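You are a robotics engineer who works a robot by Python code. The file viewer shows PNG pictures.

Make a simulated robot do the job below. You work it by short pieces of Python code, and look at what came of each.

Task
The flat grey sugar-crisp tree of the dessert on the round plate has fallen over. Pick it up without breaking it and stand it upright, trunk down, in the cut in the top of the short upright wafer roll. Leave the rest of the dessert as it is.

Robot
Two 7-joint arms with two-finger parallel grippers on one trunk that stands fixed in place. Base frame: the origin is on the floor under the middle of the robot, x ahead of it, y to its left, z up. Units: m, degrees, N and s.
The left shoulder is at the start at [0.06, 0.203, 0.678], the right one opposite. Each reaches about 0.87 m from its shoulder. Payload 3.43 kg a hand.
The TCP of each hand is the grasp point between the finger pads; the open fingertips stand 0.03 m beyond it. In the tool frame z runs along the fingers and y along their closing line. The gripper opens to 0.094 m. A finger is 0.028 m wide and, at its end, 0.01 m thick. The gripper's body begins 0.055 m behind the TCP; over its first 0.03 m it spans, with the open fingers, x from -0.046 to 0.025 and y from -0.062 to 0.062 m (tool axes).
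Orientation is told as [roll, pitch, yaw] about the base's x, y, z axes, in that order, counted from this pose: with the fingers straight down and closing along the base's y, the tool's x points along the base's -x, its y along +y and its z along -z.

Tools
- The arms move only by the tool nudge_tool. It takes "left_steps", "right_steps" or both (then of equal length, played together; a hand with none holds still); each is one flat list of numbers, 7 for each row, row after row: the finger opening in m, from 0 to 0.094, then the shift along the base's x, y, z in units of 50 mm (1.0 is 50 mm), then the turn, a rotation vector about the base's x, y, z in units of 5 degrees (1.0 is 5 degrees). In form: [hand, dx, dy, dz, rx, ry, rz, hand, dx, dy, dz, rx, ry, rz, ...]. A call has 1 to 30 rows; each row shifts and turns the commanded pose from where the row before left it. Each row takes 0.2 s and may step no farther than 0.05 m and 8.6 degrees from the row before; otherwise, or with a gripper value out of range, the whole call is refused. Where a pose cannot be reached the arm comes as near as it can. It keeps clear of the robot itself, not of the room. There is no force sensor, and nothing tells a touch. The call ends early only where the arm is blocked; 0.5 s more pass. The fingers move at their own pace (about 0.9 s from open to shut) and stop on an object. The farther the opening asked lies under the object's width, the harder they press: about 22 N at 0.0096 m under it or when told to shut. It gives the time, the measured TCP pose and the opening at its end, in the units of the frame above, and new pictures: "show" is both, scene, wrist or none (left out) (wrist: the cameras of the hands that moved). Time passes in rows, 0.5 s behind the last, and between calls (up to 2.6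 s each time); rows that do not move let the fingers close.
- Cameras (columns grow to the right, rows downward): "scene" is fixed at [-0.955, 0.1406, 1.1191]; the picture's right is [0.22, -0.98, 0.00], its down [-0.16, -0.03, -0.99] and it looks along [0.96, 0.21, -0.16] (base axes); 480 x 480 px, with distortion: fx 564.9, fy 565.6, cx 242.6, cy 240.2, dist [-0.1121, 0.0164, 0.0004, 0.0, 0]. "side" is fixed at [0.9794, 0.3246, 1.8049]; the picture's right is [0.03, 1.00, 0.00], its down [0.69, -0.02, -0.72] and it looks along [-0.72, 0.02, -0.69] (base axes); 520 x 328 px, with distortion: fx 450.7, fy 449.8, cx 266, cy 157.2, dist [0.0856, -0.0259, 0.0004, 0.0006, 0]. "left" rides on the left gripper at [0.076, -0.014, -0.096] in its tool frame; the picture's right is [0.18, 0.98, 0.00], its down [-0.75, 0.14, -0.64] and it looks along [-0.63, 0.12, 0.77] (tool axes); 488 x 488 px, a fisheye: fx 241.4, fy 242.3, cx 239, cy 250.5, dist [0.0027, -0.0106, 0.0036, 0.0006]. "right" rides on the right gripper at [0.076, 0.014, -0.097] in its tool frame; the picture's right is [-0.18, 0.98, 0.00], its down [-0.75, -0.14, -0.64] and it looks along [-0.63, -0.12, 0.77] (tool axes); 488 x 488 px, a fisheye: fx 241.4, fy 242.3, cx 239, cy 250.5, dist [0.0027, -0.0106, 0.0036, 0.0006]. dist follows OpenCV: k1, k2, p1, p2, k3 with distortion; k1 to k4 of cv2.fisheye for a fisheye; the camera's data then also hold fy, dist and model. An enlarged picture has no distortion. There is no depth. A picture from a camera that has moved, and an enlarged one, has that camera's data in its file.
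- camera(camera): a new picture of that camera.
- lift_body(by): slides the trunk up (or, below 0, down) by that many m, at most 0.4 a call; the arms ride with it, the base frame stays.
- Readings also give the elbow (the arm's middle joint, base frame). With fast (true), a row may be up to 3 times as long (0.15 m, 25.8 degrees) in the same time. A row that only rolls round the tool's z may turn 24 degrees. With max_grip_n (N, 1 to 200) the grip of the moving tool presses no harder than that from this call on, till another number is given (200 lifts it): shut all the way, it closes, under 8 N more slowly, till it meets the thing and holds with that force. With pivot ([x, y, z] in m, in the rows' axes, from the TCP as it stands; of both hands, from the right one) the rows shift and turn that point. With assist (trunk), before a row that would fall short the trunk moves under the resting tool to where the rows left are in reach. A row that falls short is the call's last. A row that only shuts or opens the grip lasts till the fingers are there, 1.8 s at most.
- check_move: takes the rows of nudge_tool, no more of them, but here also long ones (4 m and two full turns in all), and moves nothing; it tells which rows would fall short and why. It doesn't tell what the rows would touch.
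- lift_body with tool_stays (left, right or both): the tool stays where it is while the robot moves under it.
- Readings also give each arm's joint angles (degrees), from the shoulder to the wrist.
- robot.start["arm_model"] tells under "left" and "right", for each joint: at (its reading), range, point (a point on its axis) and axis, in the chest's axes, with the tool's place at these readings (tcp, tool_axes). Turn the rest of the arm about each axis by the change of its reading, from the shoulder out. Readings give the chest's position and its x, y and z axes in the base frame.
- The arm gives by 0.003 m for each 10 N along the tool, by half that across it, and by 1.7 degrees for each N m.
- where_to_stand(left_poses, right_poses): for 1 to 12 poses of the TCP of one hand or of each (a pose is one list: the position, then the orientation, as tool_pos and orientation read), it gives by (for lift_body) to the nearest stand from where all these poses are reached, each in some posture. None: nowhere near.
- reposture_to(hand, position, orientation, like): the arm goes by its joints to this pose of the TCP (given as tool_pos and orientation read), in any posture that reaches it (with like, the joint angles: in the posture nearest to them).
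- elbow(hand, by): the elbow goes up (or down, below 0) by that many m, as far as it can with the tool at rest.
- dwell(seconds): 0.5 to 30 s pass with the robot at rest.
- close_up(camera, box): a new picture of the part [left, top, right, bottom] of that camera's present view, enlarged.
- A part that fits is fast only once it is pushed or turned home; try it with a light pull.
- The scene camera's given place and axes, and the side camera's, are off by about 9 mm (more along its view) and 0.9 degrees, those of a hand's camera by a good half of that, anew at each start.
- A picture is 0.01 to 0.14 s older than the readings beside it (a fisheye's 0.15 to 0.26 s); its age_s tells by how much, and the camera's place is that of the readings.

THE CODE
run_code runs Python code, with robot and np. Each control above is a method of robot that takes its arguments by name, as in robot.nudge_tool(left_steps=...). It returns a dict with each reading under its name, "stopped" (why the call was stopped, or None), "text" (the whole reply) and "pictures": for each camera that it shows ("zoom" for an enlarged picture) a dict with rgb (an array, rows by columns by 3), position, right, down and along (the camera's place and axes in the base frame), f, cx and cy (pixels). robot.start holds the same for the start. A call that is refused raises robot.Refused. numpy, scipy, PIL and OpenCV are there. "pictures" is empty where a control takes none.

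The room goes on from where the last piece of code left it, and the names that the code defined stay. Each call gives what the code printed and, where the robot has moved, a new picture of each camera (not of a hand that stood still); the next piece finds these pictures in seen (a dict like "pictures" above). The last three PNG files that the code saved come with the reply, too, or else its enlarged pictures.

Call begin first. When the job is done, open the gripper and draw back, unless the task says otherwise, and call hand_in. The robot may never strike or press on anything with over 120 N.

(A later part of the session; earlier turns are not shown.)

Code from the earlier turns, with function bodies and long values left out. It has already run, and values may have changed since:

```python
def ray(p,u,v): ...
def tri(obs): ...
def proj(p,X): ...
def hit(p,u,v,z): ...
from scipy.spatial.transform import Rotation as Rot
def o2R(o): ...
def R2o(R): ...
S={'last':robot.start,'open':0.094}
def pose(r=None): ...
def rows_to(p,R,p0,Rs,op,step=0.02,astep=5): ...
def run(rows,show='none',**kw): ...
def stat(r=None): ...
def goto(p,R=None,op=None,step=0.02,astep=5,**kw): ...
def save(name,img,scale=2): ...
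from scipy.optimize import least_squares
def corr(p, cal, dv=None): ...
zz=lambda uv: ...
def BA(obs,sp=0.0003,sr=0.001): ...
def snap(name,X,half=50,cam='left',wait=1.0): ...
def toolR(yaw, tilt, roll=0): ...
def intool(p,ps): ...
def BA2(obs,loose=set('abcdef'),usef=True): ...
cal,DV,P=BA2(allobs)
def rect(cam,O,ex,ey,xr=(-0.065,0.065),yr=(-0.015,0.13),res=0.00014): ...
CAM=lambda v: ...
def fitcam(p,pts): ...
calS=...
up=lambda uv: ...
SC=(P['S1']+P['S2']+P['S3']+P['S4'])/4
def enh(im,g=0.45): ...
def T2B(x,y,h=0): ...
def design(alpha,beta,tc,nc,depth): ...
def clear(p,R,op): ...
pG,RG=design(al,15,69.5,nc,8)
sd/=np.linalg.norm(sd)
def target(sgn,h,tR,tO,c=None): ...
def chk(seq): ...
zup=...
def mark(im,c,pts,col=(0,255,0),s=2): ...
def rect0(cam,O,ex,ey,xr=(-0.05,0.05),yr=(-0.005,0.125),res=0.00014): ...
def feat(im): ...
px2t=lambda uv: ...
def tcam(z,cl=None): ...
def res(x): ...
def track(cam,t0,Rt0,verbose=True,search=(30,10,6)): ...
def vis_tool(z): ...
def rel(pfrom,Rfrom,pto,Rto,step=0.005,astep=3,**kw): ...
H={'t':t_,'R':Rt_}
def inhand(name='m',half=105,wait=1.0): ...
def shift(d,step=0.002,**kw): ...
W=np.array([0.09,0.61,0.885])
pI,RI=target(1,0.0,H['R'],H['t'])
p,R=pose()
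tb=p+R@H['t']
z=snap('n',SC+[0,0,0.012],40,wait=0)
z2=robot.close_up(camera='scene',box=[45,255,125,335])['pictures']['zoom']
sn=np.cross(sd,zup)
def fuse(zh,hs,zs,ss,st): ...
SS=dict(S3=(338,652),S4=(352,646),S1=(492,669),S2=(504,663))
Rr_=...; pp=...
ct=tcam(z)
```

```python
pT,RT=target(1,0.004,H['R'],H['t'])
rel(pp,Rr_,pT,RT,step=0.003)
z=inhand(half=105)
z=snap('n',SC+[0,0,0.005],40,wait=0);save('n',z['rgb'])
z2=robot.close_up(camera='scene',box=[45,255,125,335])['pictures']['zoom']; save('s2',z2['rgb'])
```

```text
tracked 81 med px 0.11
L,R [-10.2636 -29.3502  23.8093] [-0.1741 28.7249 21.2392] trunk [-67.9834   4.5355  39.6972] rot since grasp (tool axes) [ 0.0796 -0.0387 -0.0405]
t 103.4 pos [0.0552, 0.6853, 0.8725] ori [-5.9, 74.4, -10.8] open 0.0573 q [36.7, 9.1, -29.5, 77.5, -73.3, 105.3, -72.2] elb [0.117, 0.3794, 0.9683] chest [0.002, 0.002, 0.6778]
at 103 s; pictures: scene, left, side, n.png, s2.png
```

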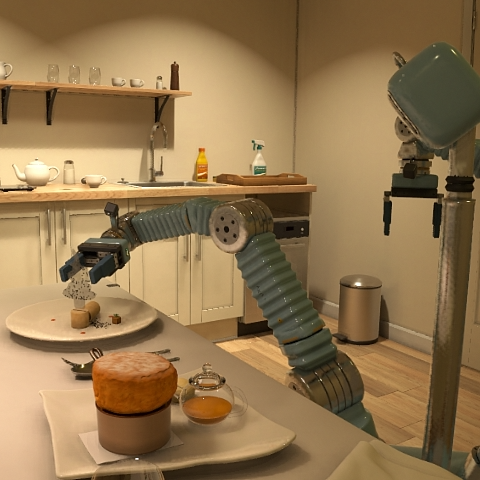

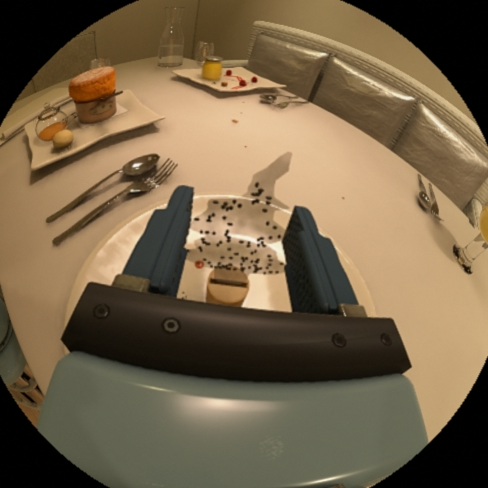

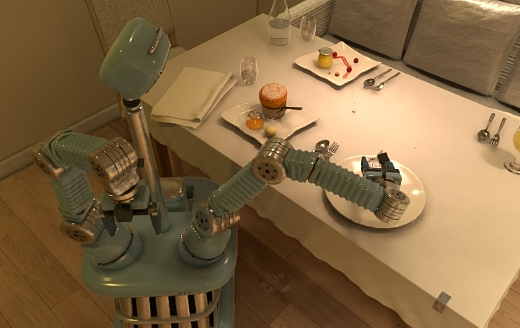

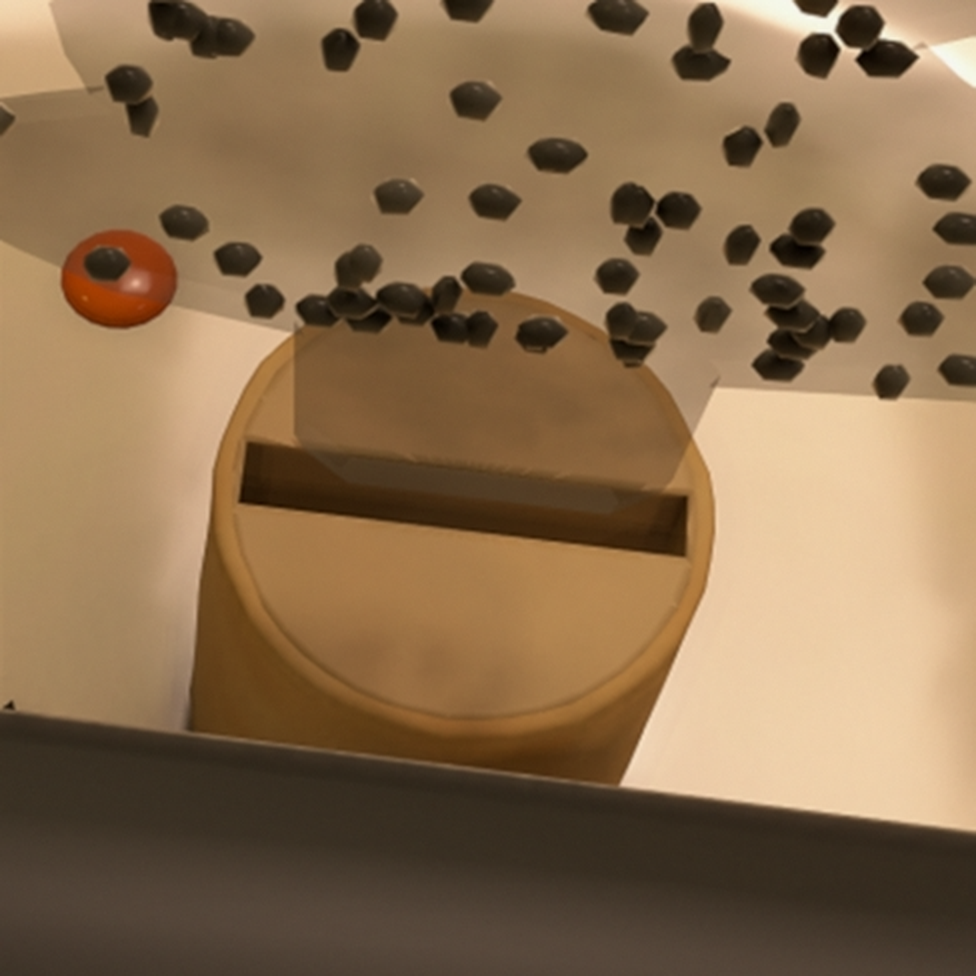

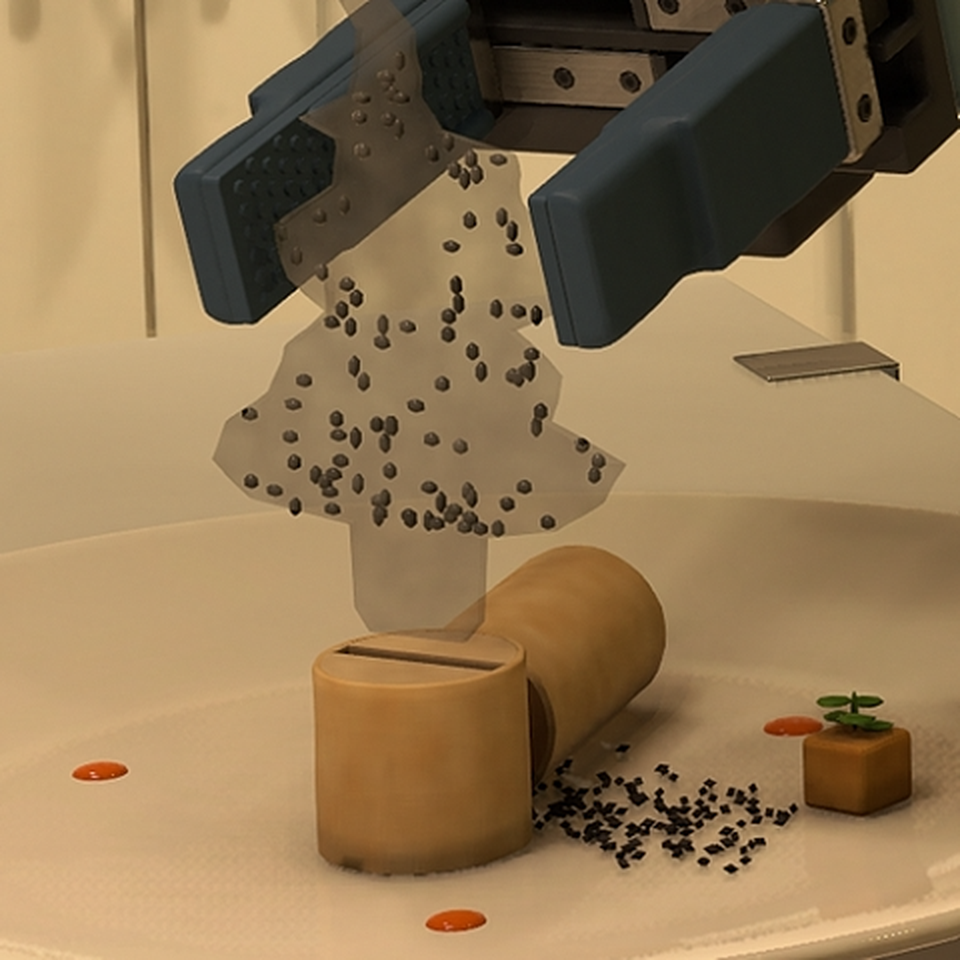

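```python
pp,Rr_=fuse(z,dict(S1=(246,442),S2=(238,502),S3=(689,495),S4=(685,556)),z2,SS,[((9.5,0,-0.3),(369,631)),((-9.5,0,-0.3),(469,641)),((40,27.2,0),(212,459)),((-40.9,34.2,0),(626,464)),((32.4,23.9,0),(251,481)),((-25.8,22.8,0),(548,522))])
# raw check from the hand camera: where the silhouette's lower edge lies, for assumed heights
ct=tcam(z);cb=dict(ct);cb.update(position=pp+Rr_@ct['position'],right=Rr_@ct['right'],down=Rr_@ct['down'],along=Rr_@ct['along'])
hb=(pp+Rr_@H['t'])[2]
for uv in ((348,481),(614,513),(295,434),(671,489)):
    q=hit(cb,*zz(uv),hb+(0 if uv[0] in(348,614) else 0.004))-SC;print(uv,q@sd*1000,q@sn*1000)
```

```text
corr [-1.1302 -0.2729 -0.8161] [-0.1771 -0.1117  0.1457] res [ 0.2 -0.1 -0.4 -0.4 -1.3  0.9 -0.2  0.5  1.4 -0.5 -1.   0.5  1.   0.2 -0.5  0.3  0.8  0.8  0.4 -0.6 -0.4 -0.1 -0.3 -0.6 -0.4  0.5] off [0.9447 0.0064]
trunk-slot along,across,up [0.6502 0.8651 3.579 ] rot err [ 0.1941 -0.3721  0.3911]
(348, 481) -8.295260561473517 1.5814347482432216
(614, 513) 10.012256657019732 1.4404978414086085
(295, 434) -12.298134326375559 0.6841683187311961
(671, 489) 13.244634589802585 1.1852877204411219
at 103 s; pictures: none, as the robot has not moved
```

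```python
shift(-0.0007*sn-0.0006*sd+np.array([0,0,-0.0022]),0.001)
z=inhand(half=105)
z=snap('n',SC+[0,0,0.005],40,wait=0);save('n',z['rgb'])
z2=robot.close_up(camera='scene',box=[45,255,125,335])['pictures']['zoom']; save('s2',z2['rgb'])
```

```text
tracked 81 med px 0.11
L,R [-10.2753 -29.3557  23.8392] [-0.1898 28.7193 21.2516] trunk [-67.9947   4.5309  39.7269] rot since grasp (tool axes) [ 0.0638 -0.0297 -0.037 ]
t 105.3 pos [0.0532, 0.6842, 0.8698] ori [-5.9, 74.4, -10.8] open 0.0573 q [36.6, 8.9, -29.5, 78.2, -73.3, 105.2, -71.7] elb [0.1179, 0.3782, 0.9707] chest [0.002, 0.002, 0.6778]
at 105 s; pictures: scene, side, n.png, s2.png
```

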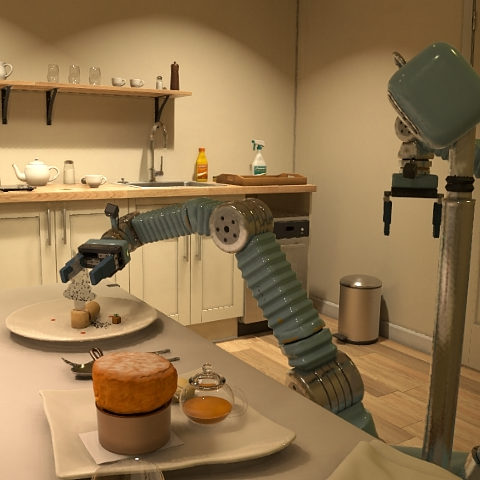

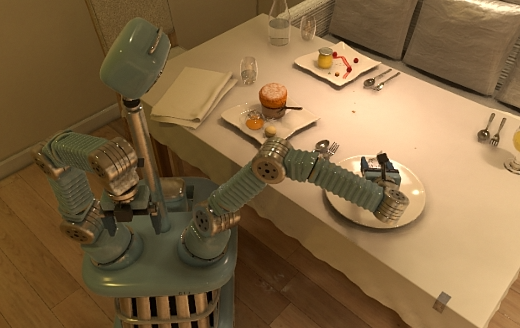

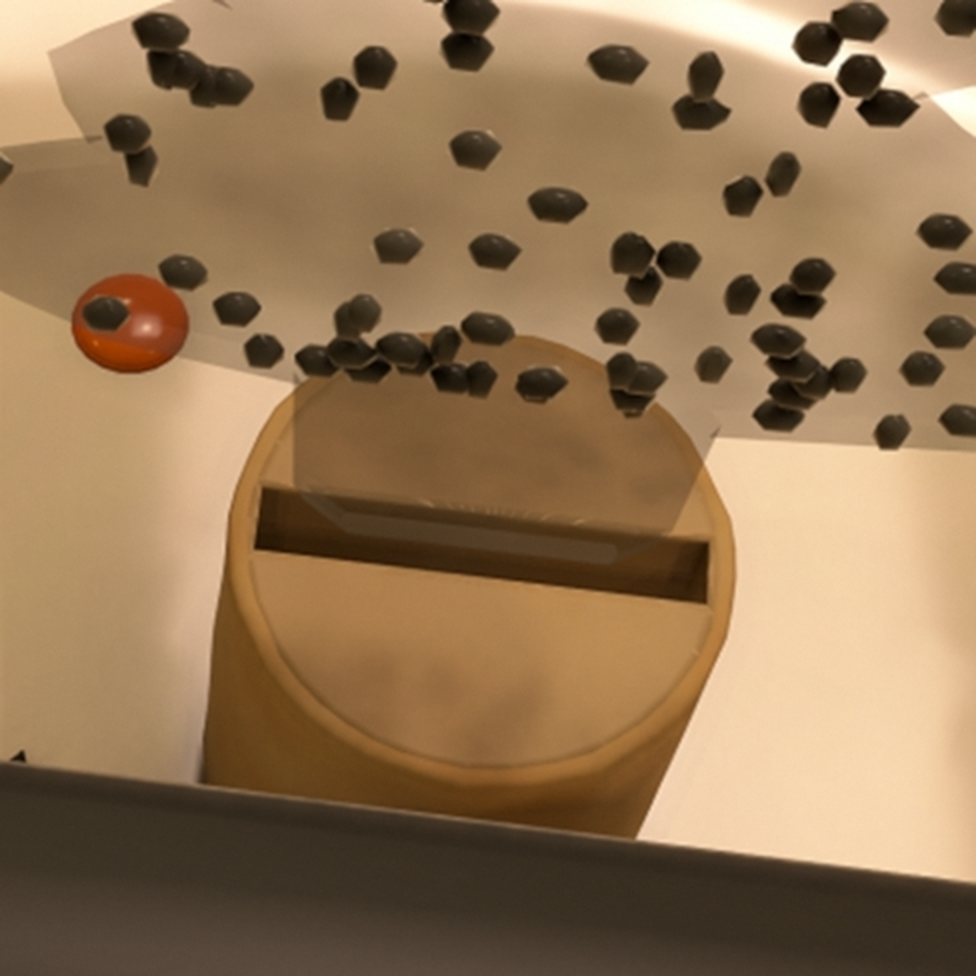

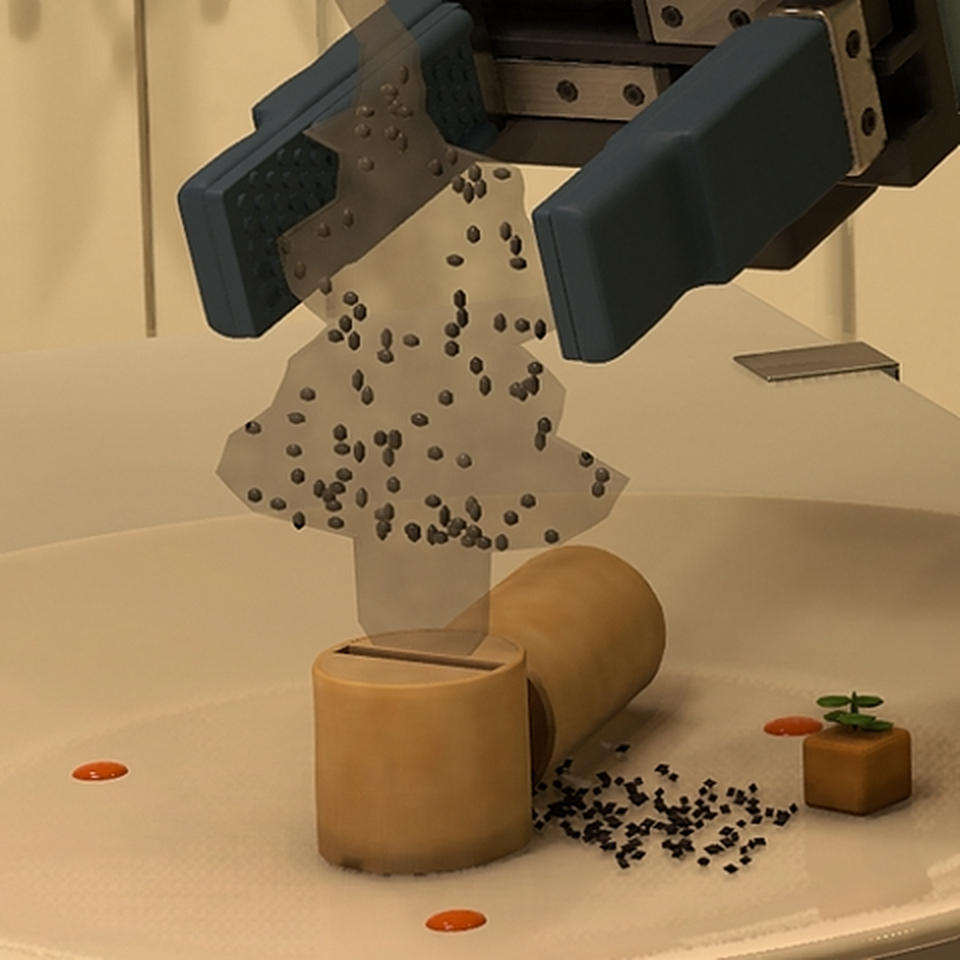

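```python
pp,Rr_=fuse(z,dict(S1=(263,486),S2=(254,548),S3=(710,541),S4=(707,603)),z2,SS,[((9.5,0,-0.3),(372,645)),((-9.5,0,-0.3),(473,655)),((40,27.2,0),(216,473)),((-40.9,34.2,0),(630,478)),((32.4,23.9,0),(255,495)),((-25.8,22.8,0),(552,536))])
e=pp+Rr_@H['t']-SC
if abs(e@sn)<0.001 and abs(e@sd)<0.0015:
    shift(-(e@sn)*sn*0.7-(e@sd)*sd*0.7+np.array([0,0,-0.005]),0.0007)
    z=inhand(half=105)
    z=snap('n',SC+[0,0,0.005],40,wait=0);save('n',z['rgb'])
    z2=robot.close_up(camera='scene',box=[45,255,125,335])['pictures']['zoom']; save('s2',z2['rgb'])
```

```text
corr [ 0.1437 -0.2306 -0.2918] [-0.1955 -0.1071  0.1628] res [-0.2  0.3 -0.4 -0.4 -1.4  0.9 -0.4  0.4  2.1 -0.4 -1.   0.6  0.9  0.2 -0.4  0.4  0.7  0.8  0.5 -0.5  0.  -0.1 -0.1 -0.7 -0.4  0.6] off [0.9447 0.0064]
trunk-slot along,across,up [-0.5049  0.2073  1.3849] rot err [ 0.1773 -0.359   0.3918]
tracked 81 med px 0.1
L,R [-10.2908 -29.3365  23.7872] [-0.1952 28.7401 21.2758] trunk [-68.023    4.5394  39.6507] rot since grasp (tool axes) [ 0.1283 -0.0915 -0.0442]
t 108.2 pos [0.0535, 0.6846, 0.8654] ori [-5.9, 74.4, -10.8] open 0.0573 q [36.8, 9.2, -29.6, 78.5, -72.9, 104.7, -71.2] elb [0.1167, 0.3785, 0.971] chest [0.002, 0.002, 0.6778]
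at 108 s; pictures: scene, left, side, n.png, s2.png
```

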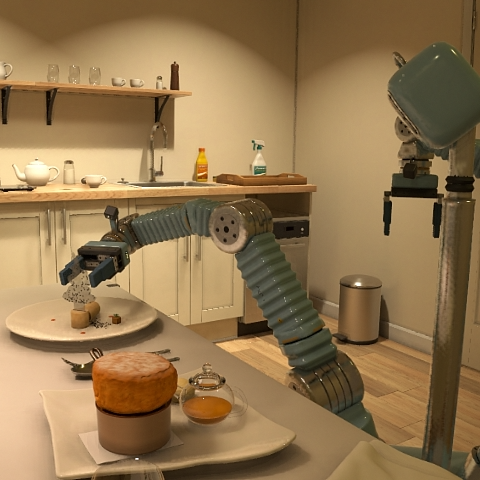

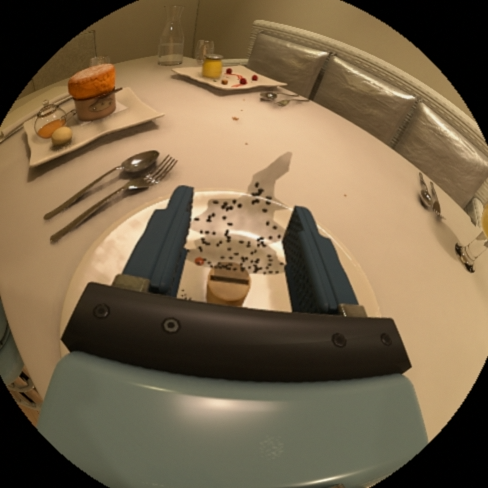

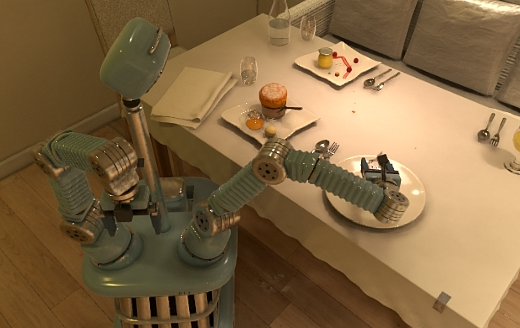

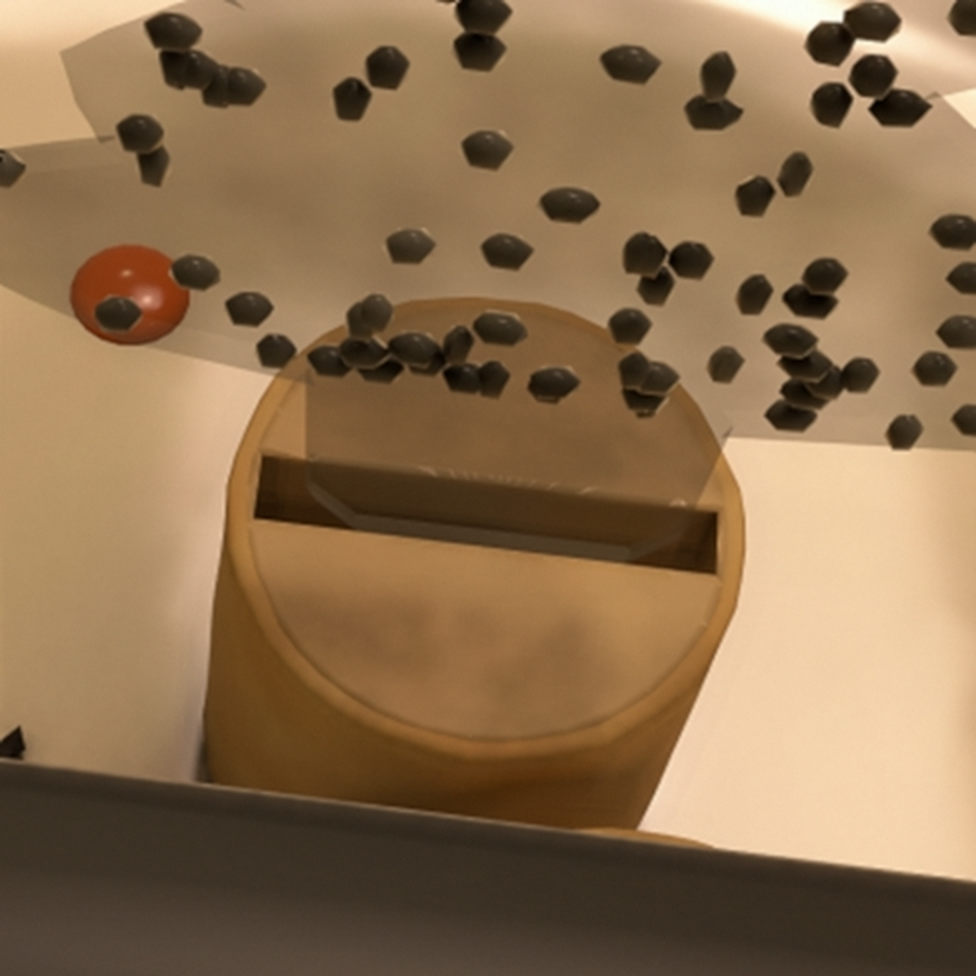

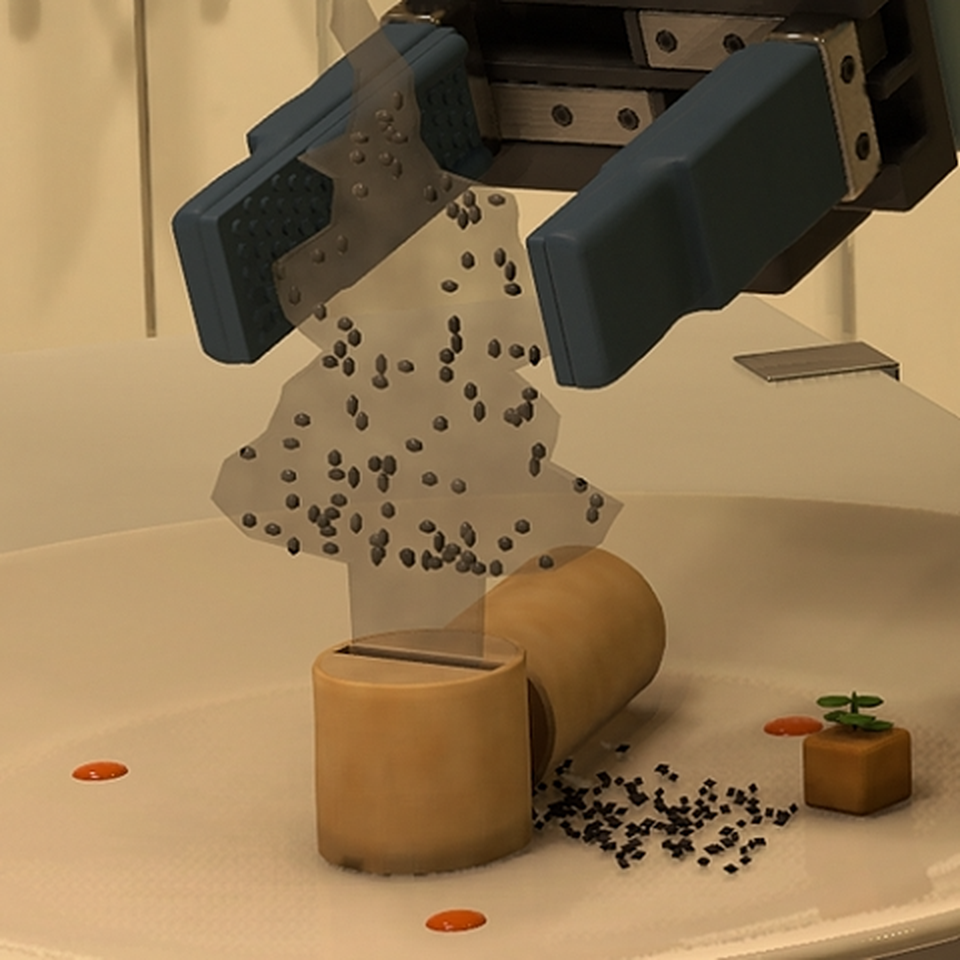

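```python
for k in range(2):
    t0=H['t'].copy()
    shift([0,0,-0.004],0.0007)
    z=inhand(half=105)
    if np.linalg.norm(H['t']-t0)>0.0006: print('shifted');break
z=snap('n',SC+[0,0,0.005],40,wait=0);save('n',z['rgb'])
z2=robot.close_up(camera='scene',box=[45,255,125,335])['pictures']['zoom']; save('s2',z2['rgb'])
```

```text
tracked 81 med px 0.12
L,R [-10.28   -29.3435  23.778 ] [-0.1957 28.7341 21.245 ] trunk [-68.0138   4.527   39.6472] rot since grasp (tool axes) [ 0.1099 -0.075  -0.0337]
t 110.5 pos [0.0531, 0.6825, 0.8611] ori [-5.9, 74.4, -10.8] open 0.0573 q [36.8, 9.0, -29.6, 79.4, -72.8, 104.5, -70.5] elb [0.1181, 0.3772, 0.9687] chest [0.002, 0.002, 0.6778]
tracked 79 med px 0.11
L,R [-10.2699 -29.3348  23.7923] [-0.1768 28.7412 21.2557] trunk [-67.9963   4.5454  39.6677] rot since grasp (tool axes) [ 0.1076 -0.0675 -0.0427]
t 113.2 pos [0.0531, 0.6829, 0.8562] ori [-5.9, 74.4, -10.8] open 0.0573 q [36.9, 9.4, -29.7, 79.8, -72.5, 104.1, -69.7] elb [0.1178, 0.3789, 0.9686] chest [0.002, 0.002, 0.6778]
at 113 s; pictures: scene, left, side, n.png, s2.png
```

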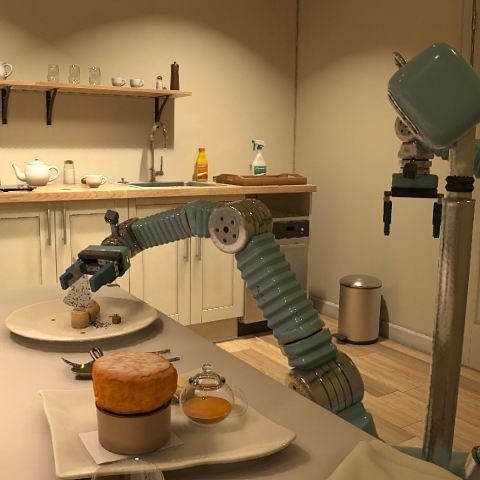

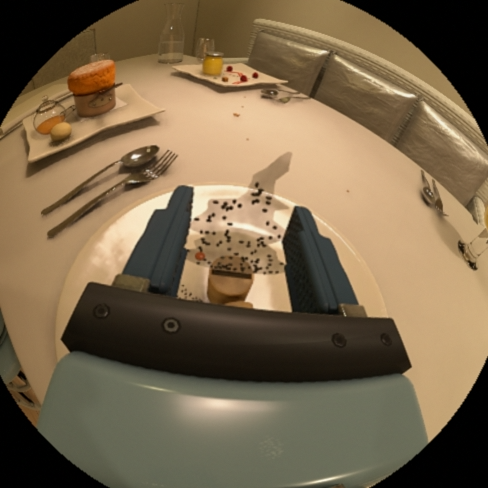

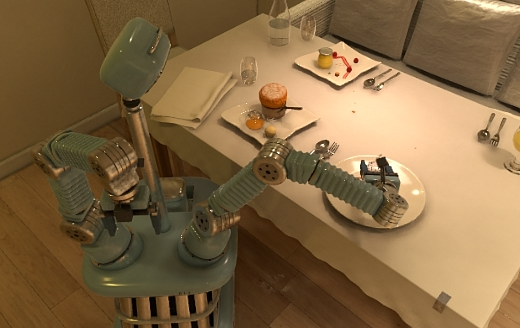

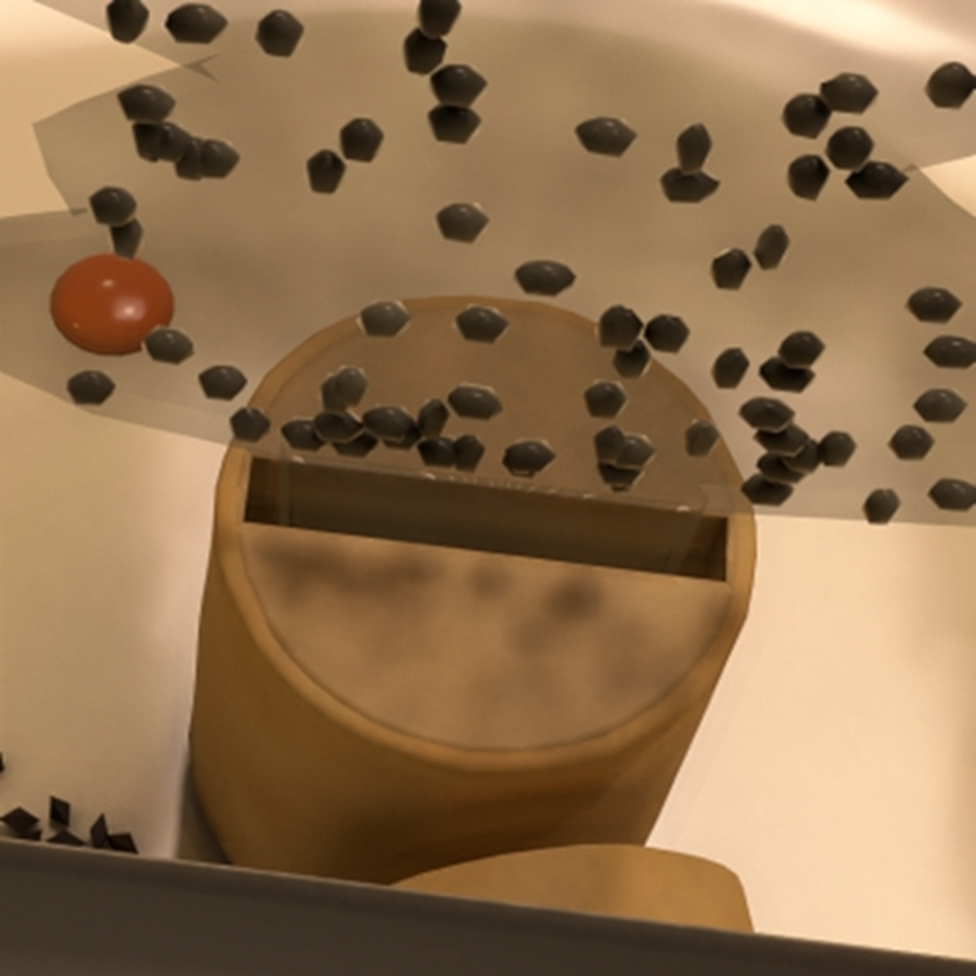

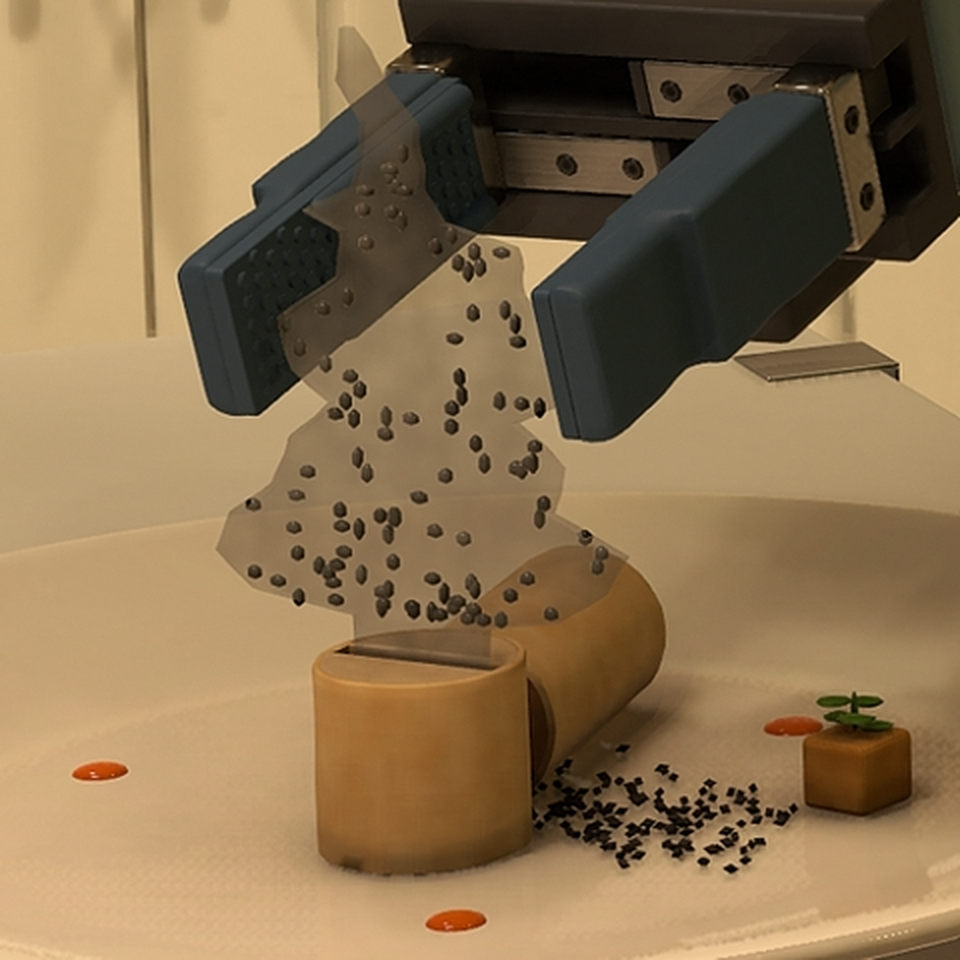

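```python
def fuse2(hs=None):
    z2=robot.close_up(camera='scene',box=[45,255,125,335])['pictures']['zoom']
    cs_=corr(z2,calS);p,R=pose()
    t,Rt=track(cs_,p+R@H['t'],R@H['R'],verbose=False)
    return z2,proj(cs_,t+Rt@np.array([0,0.04,0]))[0]
pp,Rr_=fuse(z,dict(S1=(251,459),S2=(243,521),S3=(727,518),S4=(726,581)),z2,SS,[((40,27.2,0),(216,549)),((-40.9,34.2,0),(629,555)),((32.4,23.9,0),(254,572)),((-25.8,22.8,0),(551,614))])
d0=(pp+Rr_@H['t']-SC)[2];_,uv0=fuse2()
tref=H['t'].copy();Rref=H['R'].copy()
for dz in (0.0025,0.001,0.001,0.001):
    shift([0,0,-dz],0.0005)
    z=inhand(half=105)
    z2,uv=fuse2();d=d0-(uv[1]-uv0[1])/2860;print('depth',d*1000,'moved in hand',(H['t']-tref)*1000,uv-uv0)
    if np.linalg.norm(H['t']-tref)>0.00025 or d<-0.0166: break
z=snap('n',SC+[0,0,0.005],40,wait=0);save('n',z['rgb']);save('s2',z2['rgb'])
```

```text
corr [ 0.5176  1.7168 -0.3988] [-0.193  -0.0499  0.1037] res [ 0.1 -0.2 -0.6 -0.1 -0.9  0.6 -0.5  0.7  0.9  0.4 -0.4  1.1  1.4  0.3  0.6 -0.9  0.2  0.6 -0.1 -0.7 -0.2  0.4] off [0.9447 0.0064]
trunk-slot along,across,up [  0.1968   0.4053 -12.2885] rot err [ 0.1704 -0.3377  0.3774]
tracked 82 med px 0.11
L,R [-10.2737 -29.3395  23.7788] [-0.189  28.7372 21.2266] trunk [-68.004    4.5367  39.6488] rot since grasp (tool axes) [ 0.0928 -0.0642 -0.0346]
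t 115.3 pos [0.0537, 0.6844, 0.8532] ori [-5.9, 74.4, -10.8] open 0.0573 q [37.0, 9.5, -29.7, 80.0, -72.3, 104.0, -69.5] elb [0.1205, 0.3807, 0.9679] chest [0.002, 0.002, 0.6778]
depth -14.136073412405025 moved in hand [-0.0077 -0.0088 -0.0189] [-0.3554  5.2842]
tracked 82 med px 0.11
L,R [-10.2443 -29.365   23.7491] [-0.1649 28.7126 21.1976] trunk [-67.9713   4.5056  39.6427] rot since grasp (tool axes) [ 0.0971 -0.0433 -0.0303]
t 116.8 pos [0.0547, 0.6822, 0.8535] ori [-5.9, 74.4, -10.8] open 0.0573 q [37.0, 9.5, -29.7, 80.2, -72.3, 104.0, -69.3] elb [0.1191, 0.3799, 0.9678] chest [0.002, 0.002, 0.6778]
depth -15.120255624503919 moved in hand [ 0.025  -0.0398 -0.0249] [0.9229 8.0989]
tracked 82 med px 0.1
L,R [-10.2573 -29.3441  23.7509] [-0.1734 28.7333 21.21  ] trunk [-67.9917   4.5282  39.6144] rot since grasp (tool axes) [ 0.1019 -0.076  -0.0333]
t 118.5 pos [0.0532, 0.6837, 0.8518] ori [-5.9, 74.4, -10.8] open 0.0573 q [37.1, 9.5, -29.7, 80.5, -72.3, 103.7, -69.1] elb [0.117, 0.3803, 0.9696] chest [0.002, 0.002, 0.6778]
depth -16.868104251060625 moved in hand [ 0.0047 -0.0172 -0.0533] [-0.9653 13.0978]
at 118 s; pictures: scene, left, side, n.png, s2.png
```

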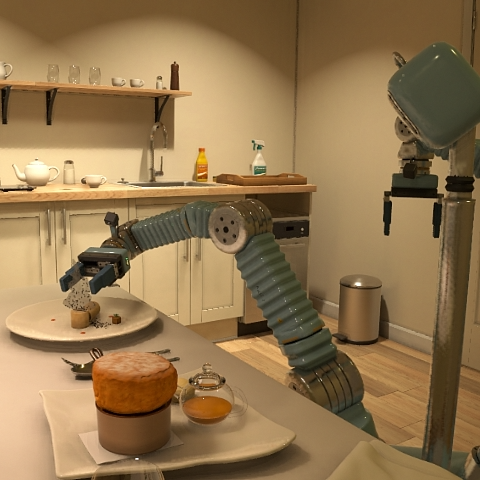

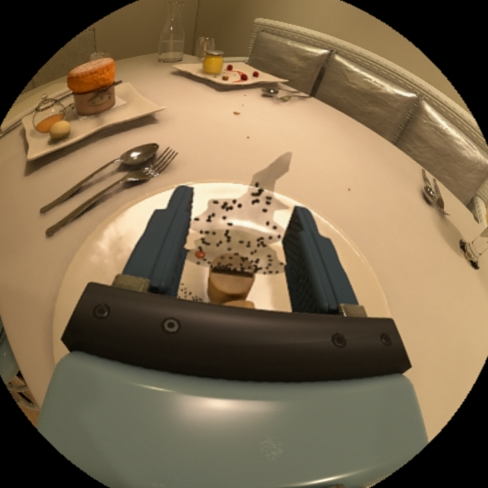

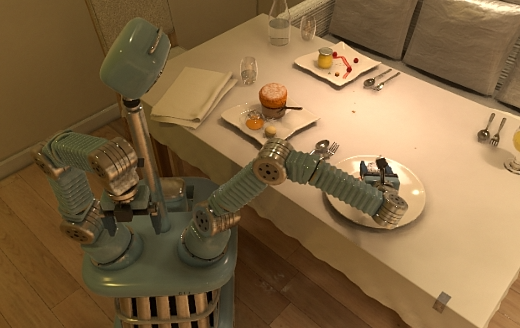

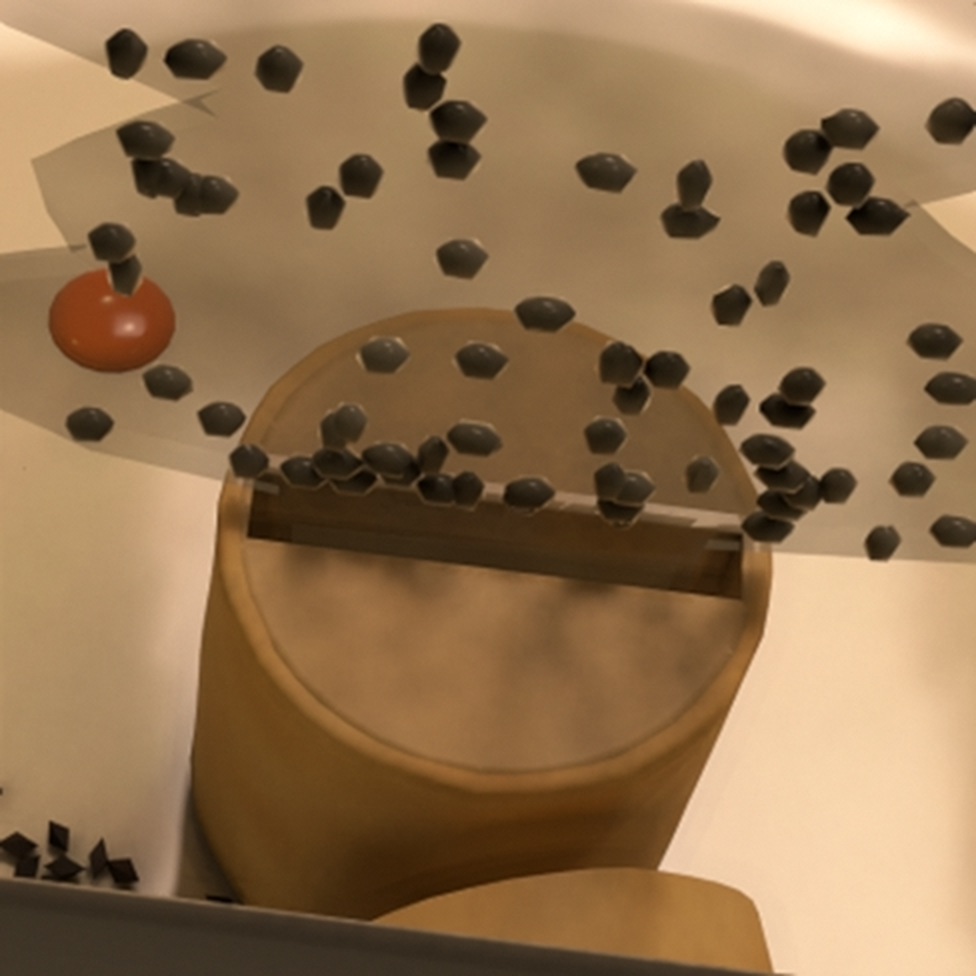

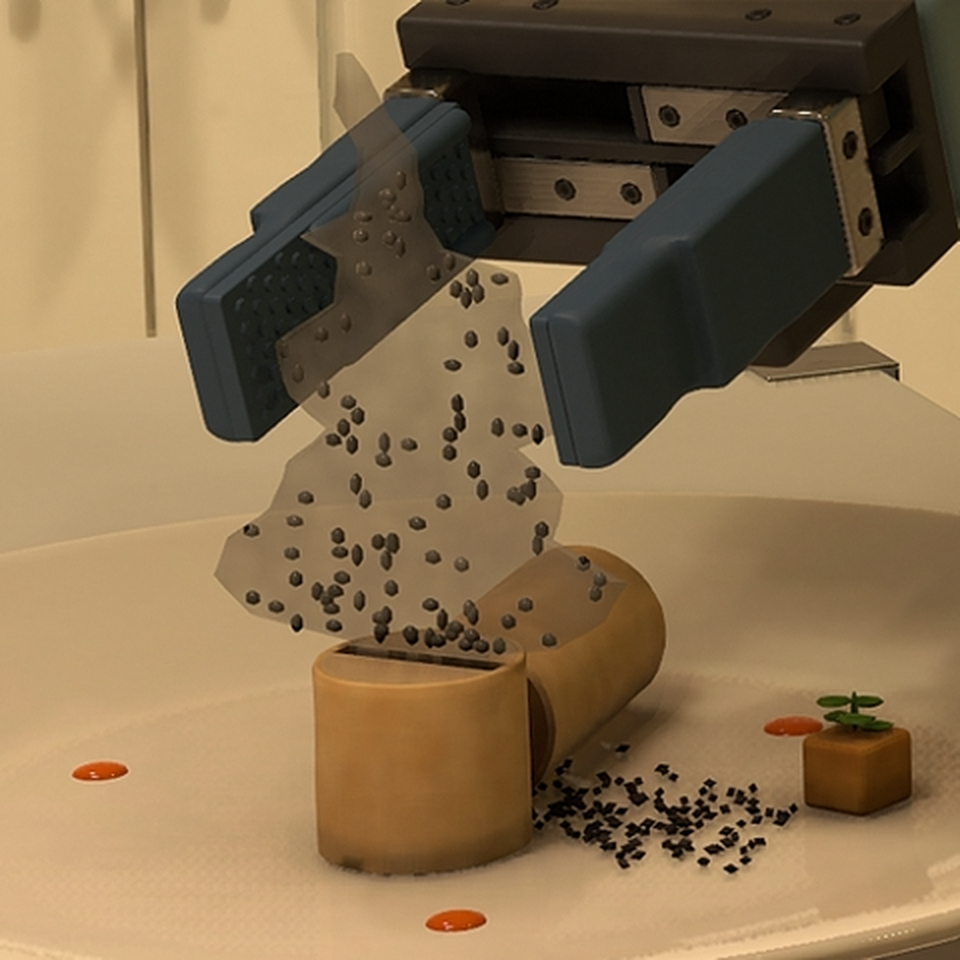

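```python
S['open']=0.075
run([[0.075,0,0,0,0,0,0]]);stat()
z=inhand(half=105,wait=2);save('m',z['rgb'])
z2,uv=fuse2();print(uv-uv0);save('s2',z2['rgb'])
p,R=pose();print('tree axes',R@H['R'],'lean',np.degrees(np.arccos((R@H['R'])[2,1])))
```

```text
t 119.0 pos [0.0533, 0.6834, 0.8521] ori [-6.2, 74.5, -11.1] open 0.0745 q [37.0, 9.5, -29.7, 80.5, -72.3, 103.8, -69.1] elb [0.117, 0.3803, 0.9696] chest [0.002, 0.002, 0.6778]
track failed 4
L,R [-16.7574 -29.2542  28.5033] [-4.2801 28.2126 23.7072] trunk [-72.0823   7.6297  46.1376] rot since grasp (tool axes) [-1.5806  2.7667 -2.5879]
t 121.0 pos [0.0532, 0.6834, 0.8521] ori [-6.2, 74.5, -11.1] open 0.0745 q [37.0, 9.5, -29.7, 80.5, -72.3, 103.8, -69.1] elb [0.117, 0.3803, 0.9696] chest [0.002, 0.002, 0.6778]
track failed 3
[-3.8672 25.6721]
tree axes [[ 0.1049  0.0406  0.9937]
 [ 0.9929 -0.0604 -0.1023]
 [ 0.0558  0.9973 -0.0467]] lean 4.173846165268166
at 121 s; pictures: scene, left, side, m.png, s2.png
```

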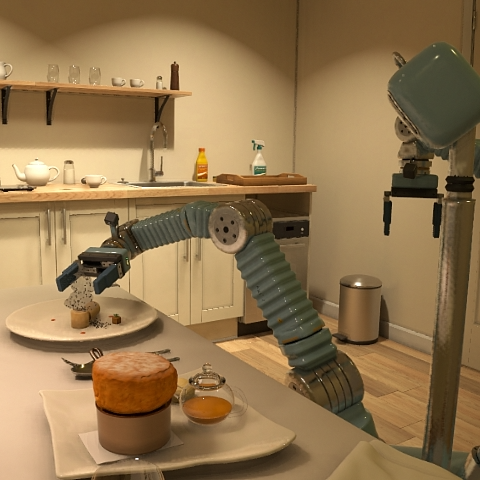

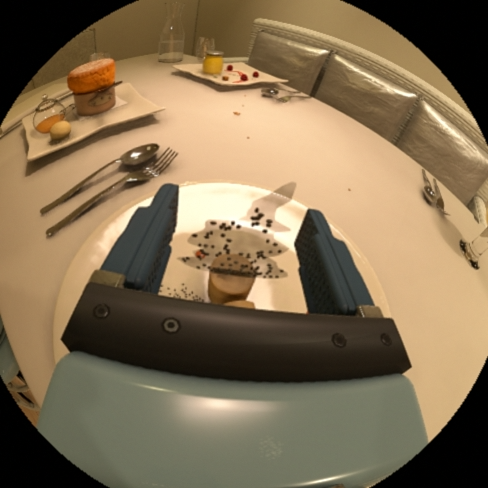

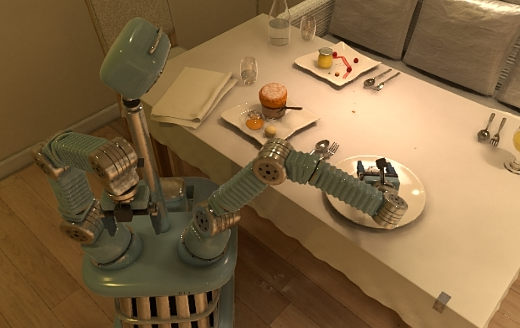

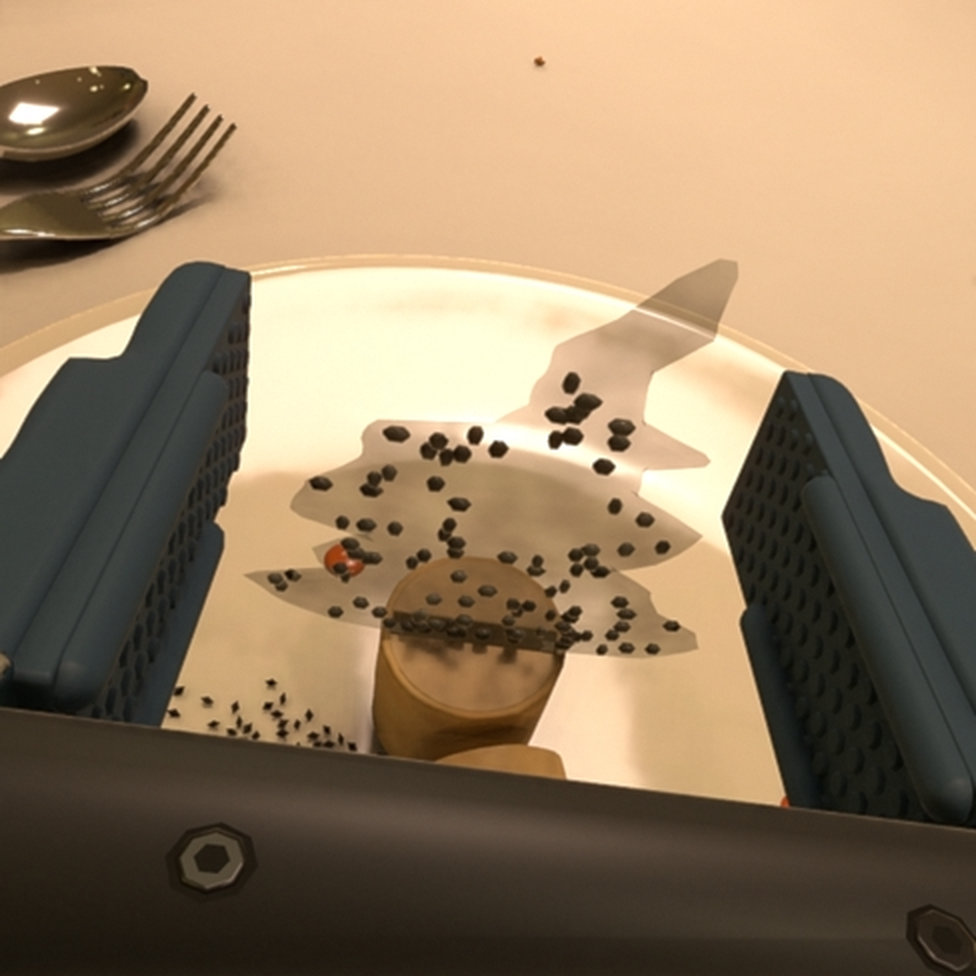

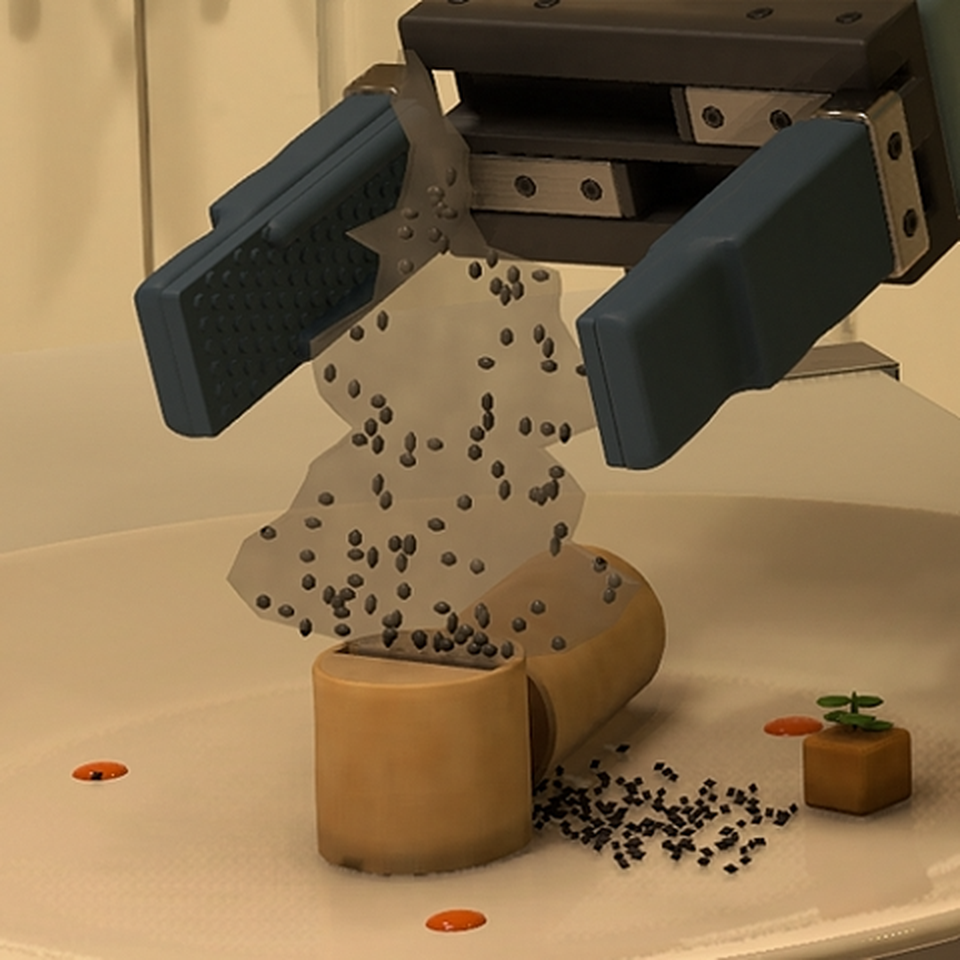

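```python
p,R=pose()
Rup=np.stack([sd,zup,sn],1)
def measure(z,leans=(8,10,12)):
    p,R=pose();best=None
    for ln in leans:
        Rg=Rot.from_rotvec(sd*np.radians(ln)).as_matrix()@Rup
        tg=SC-0.0175*zup-0.0015*sn
        t,Rt=track(tcam(z),R.T@(tg-p),R.T@Rg,search=(40,20,10,6))
        Rb=R@Rt;e=p+R@t-SC
        print(ln,'lean',np.degrees(np.arccos(Rb[2,1])).round(2),'toward +x',np.degrees(np.arcsin(Rb[:,1]@sn)).round(2),'along',np.degrees(np.arcsin(Rb[:,1]@sd)).round(2),'trunk',np.array([e@sd,e@sn,e[2]])*1000)
    return t,Rt
t1,Rt1=measure(z)
za=robot.close_up(camera='scene',box=[45,295,125,345])['pictures']['zoom'];save('s3',za['rgb'])
zb=robot.close_up(camera='left',box=[170,240,280,320])['pictures']['zoom'];save('n',zb['rgb'])
```

```text
tracked 78 med px 0.16
8 lean 8.78 toward +x 8.78 along -0.17 trunk [ -0.5823  -0.8277 -17.2887]
tracked 78 med px 0.16
10 lean 8.78 toward +x 8.78 along -0.17 trunk [ -0.5822  -0.8277 -17.2887]
tracked 78 med px 0.15
12 lean 8.78 toward +x 8.78 along -0.17 trunk [ -0.5821  -0.829  -17.2878]
at 121 s; pictures: s3.png, n.png
```

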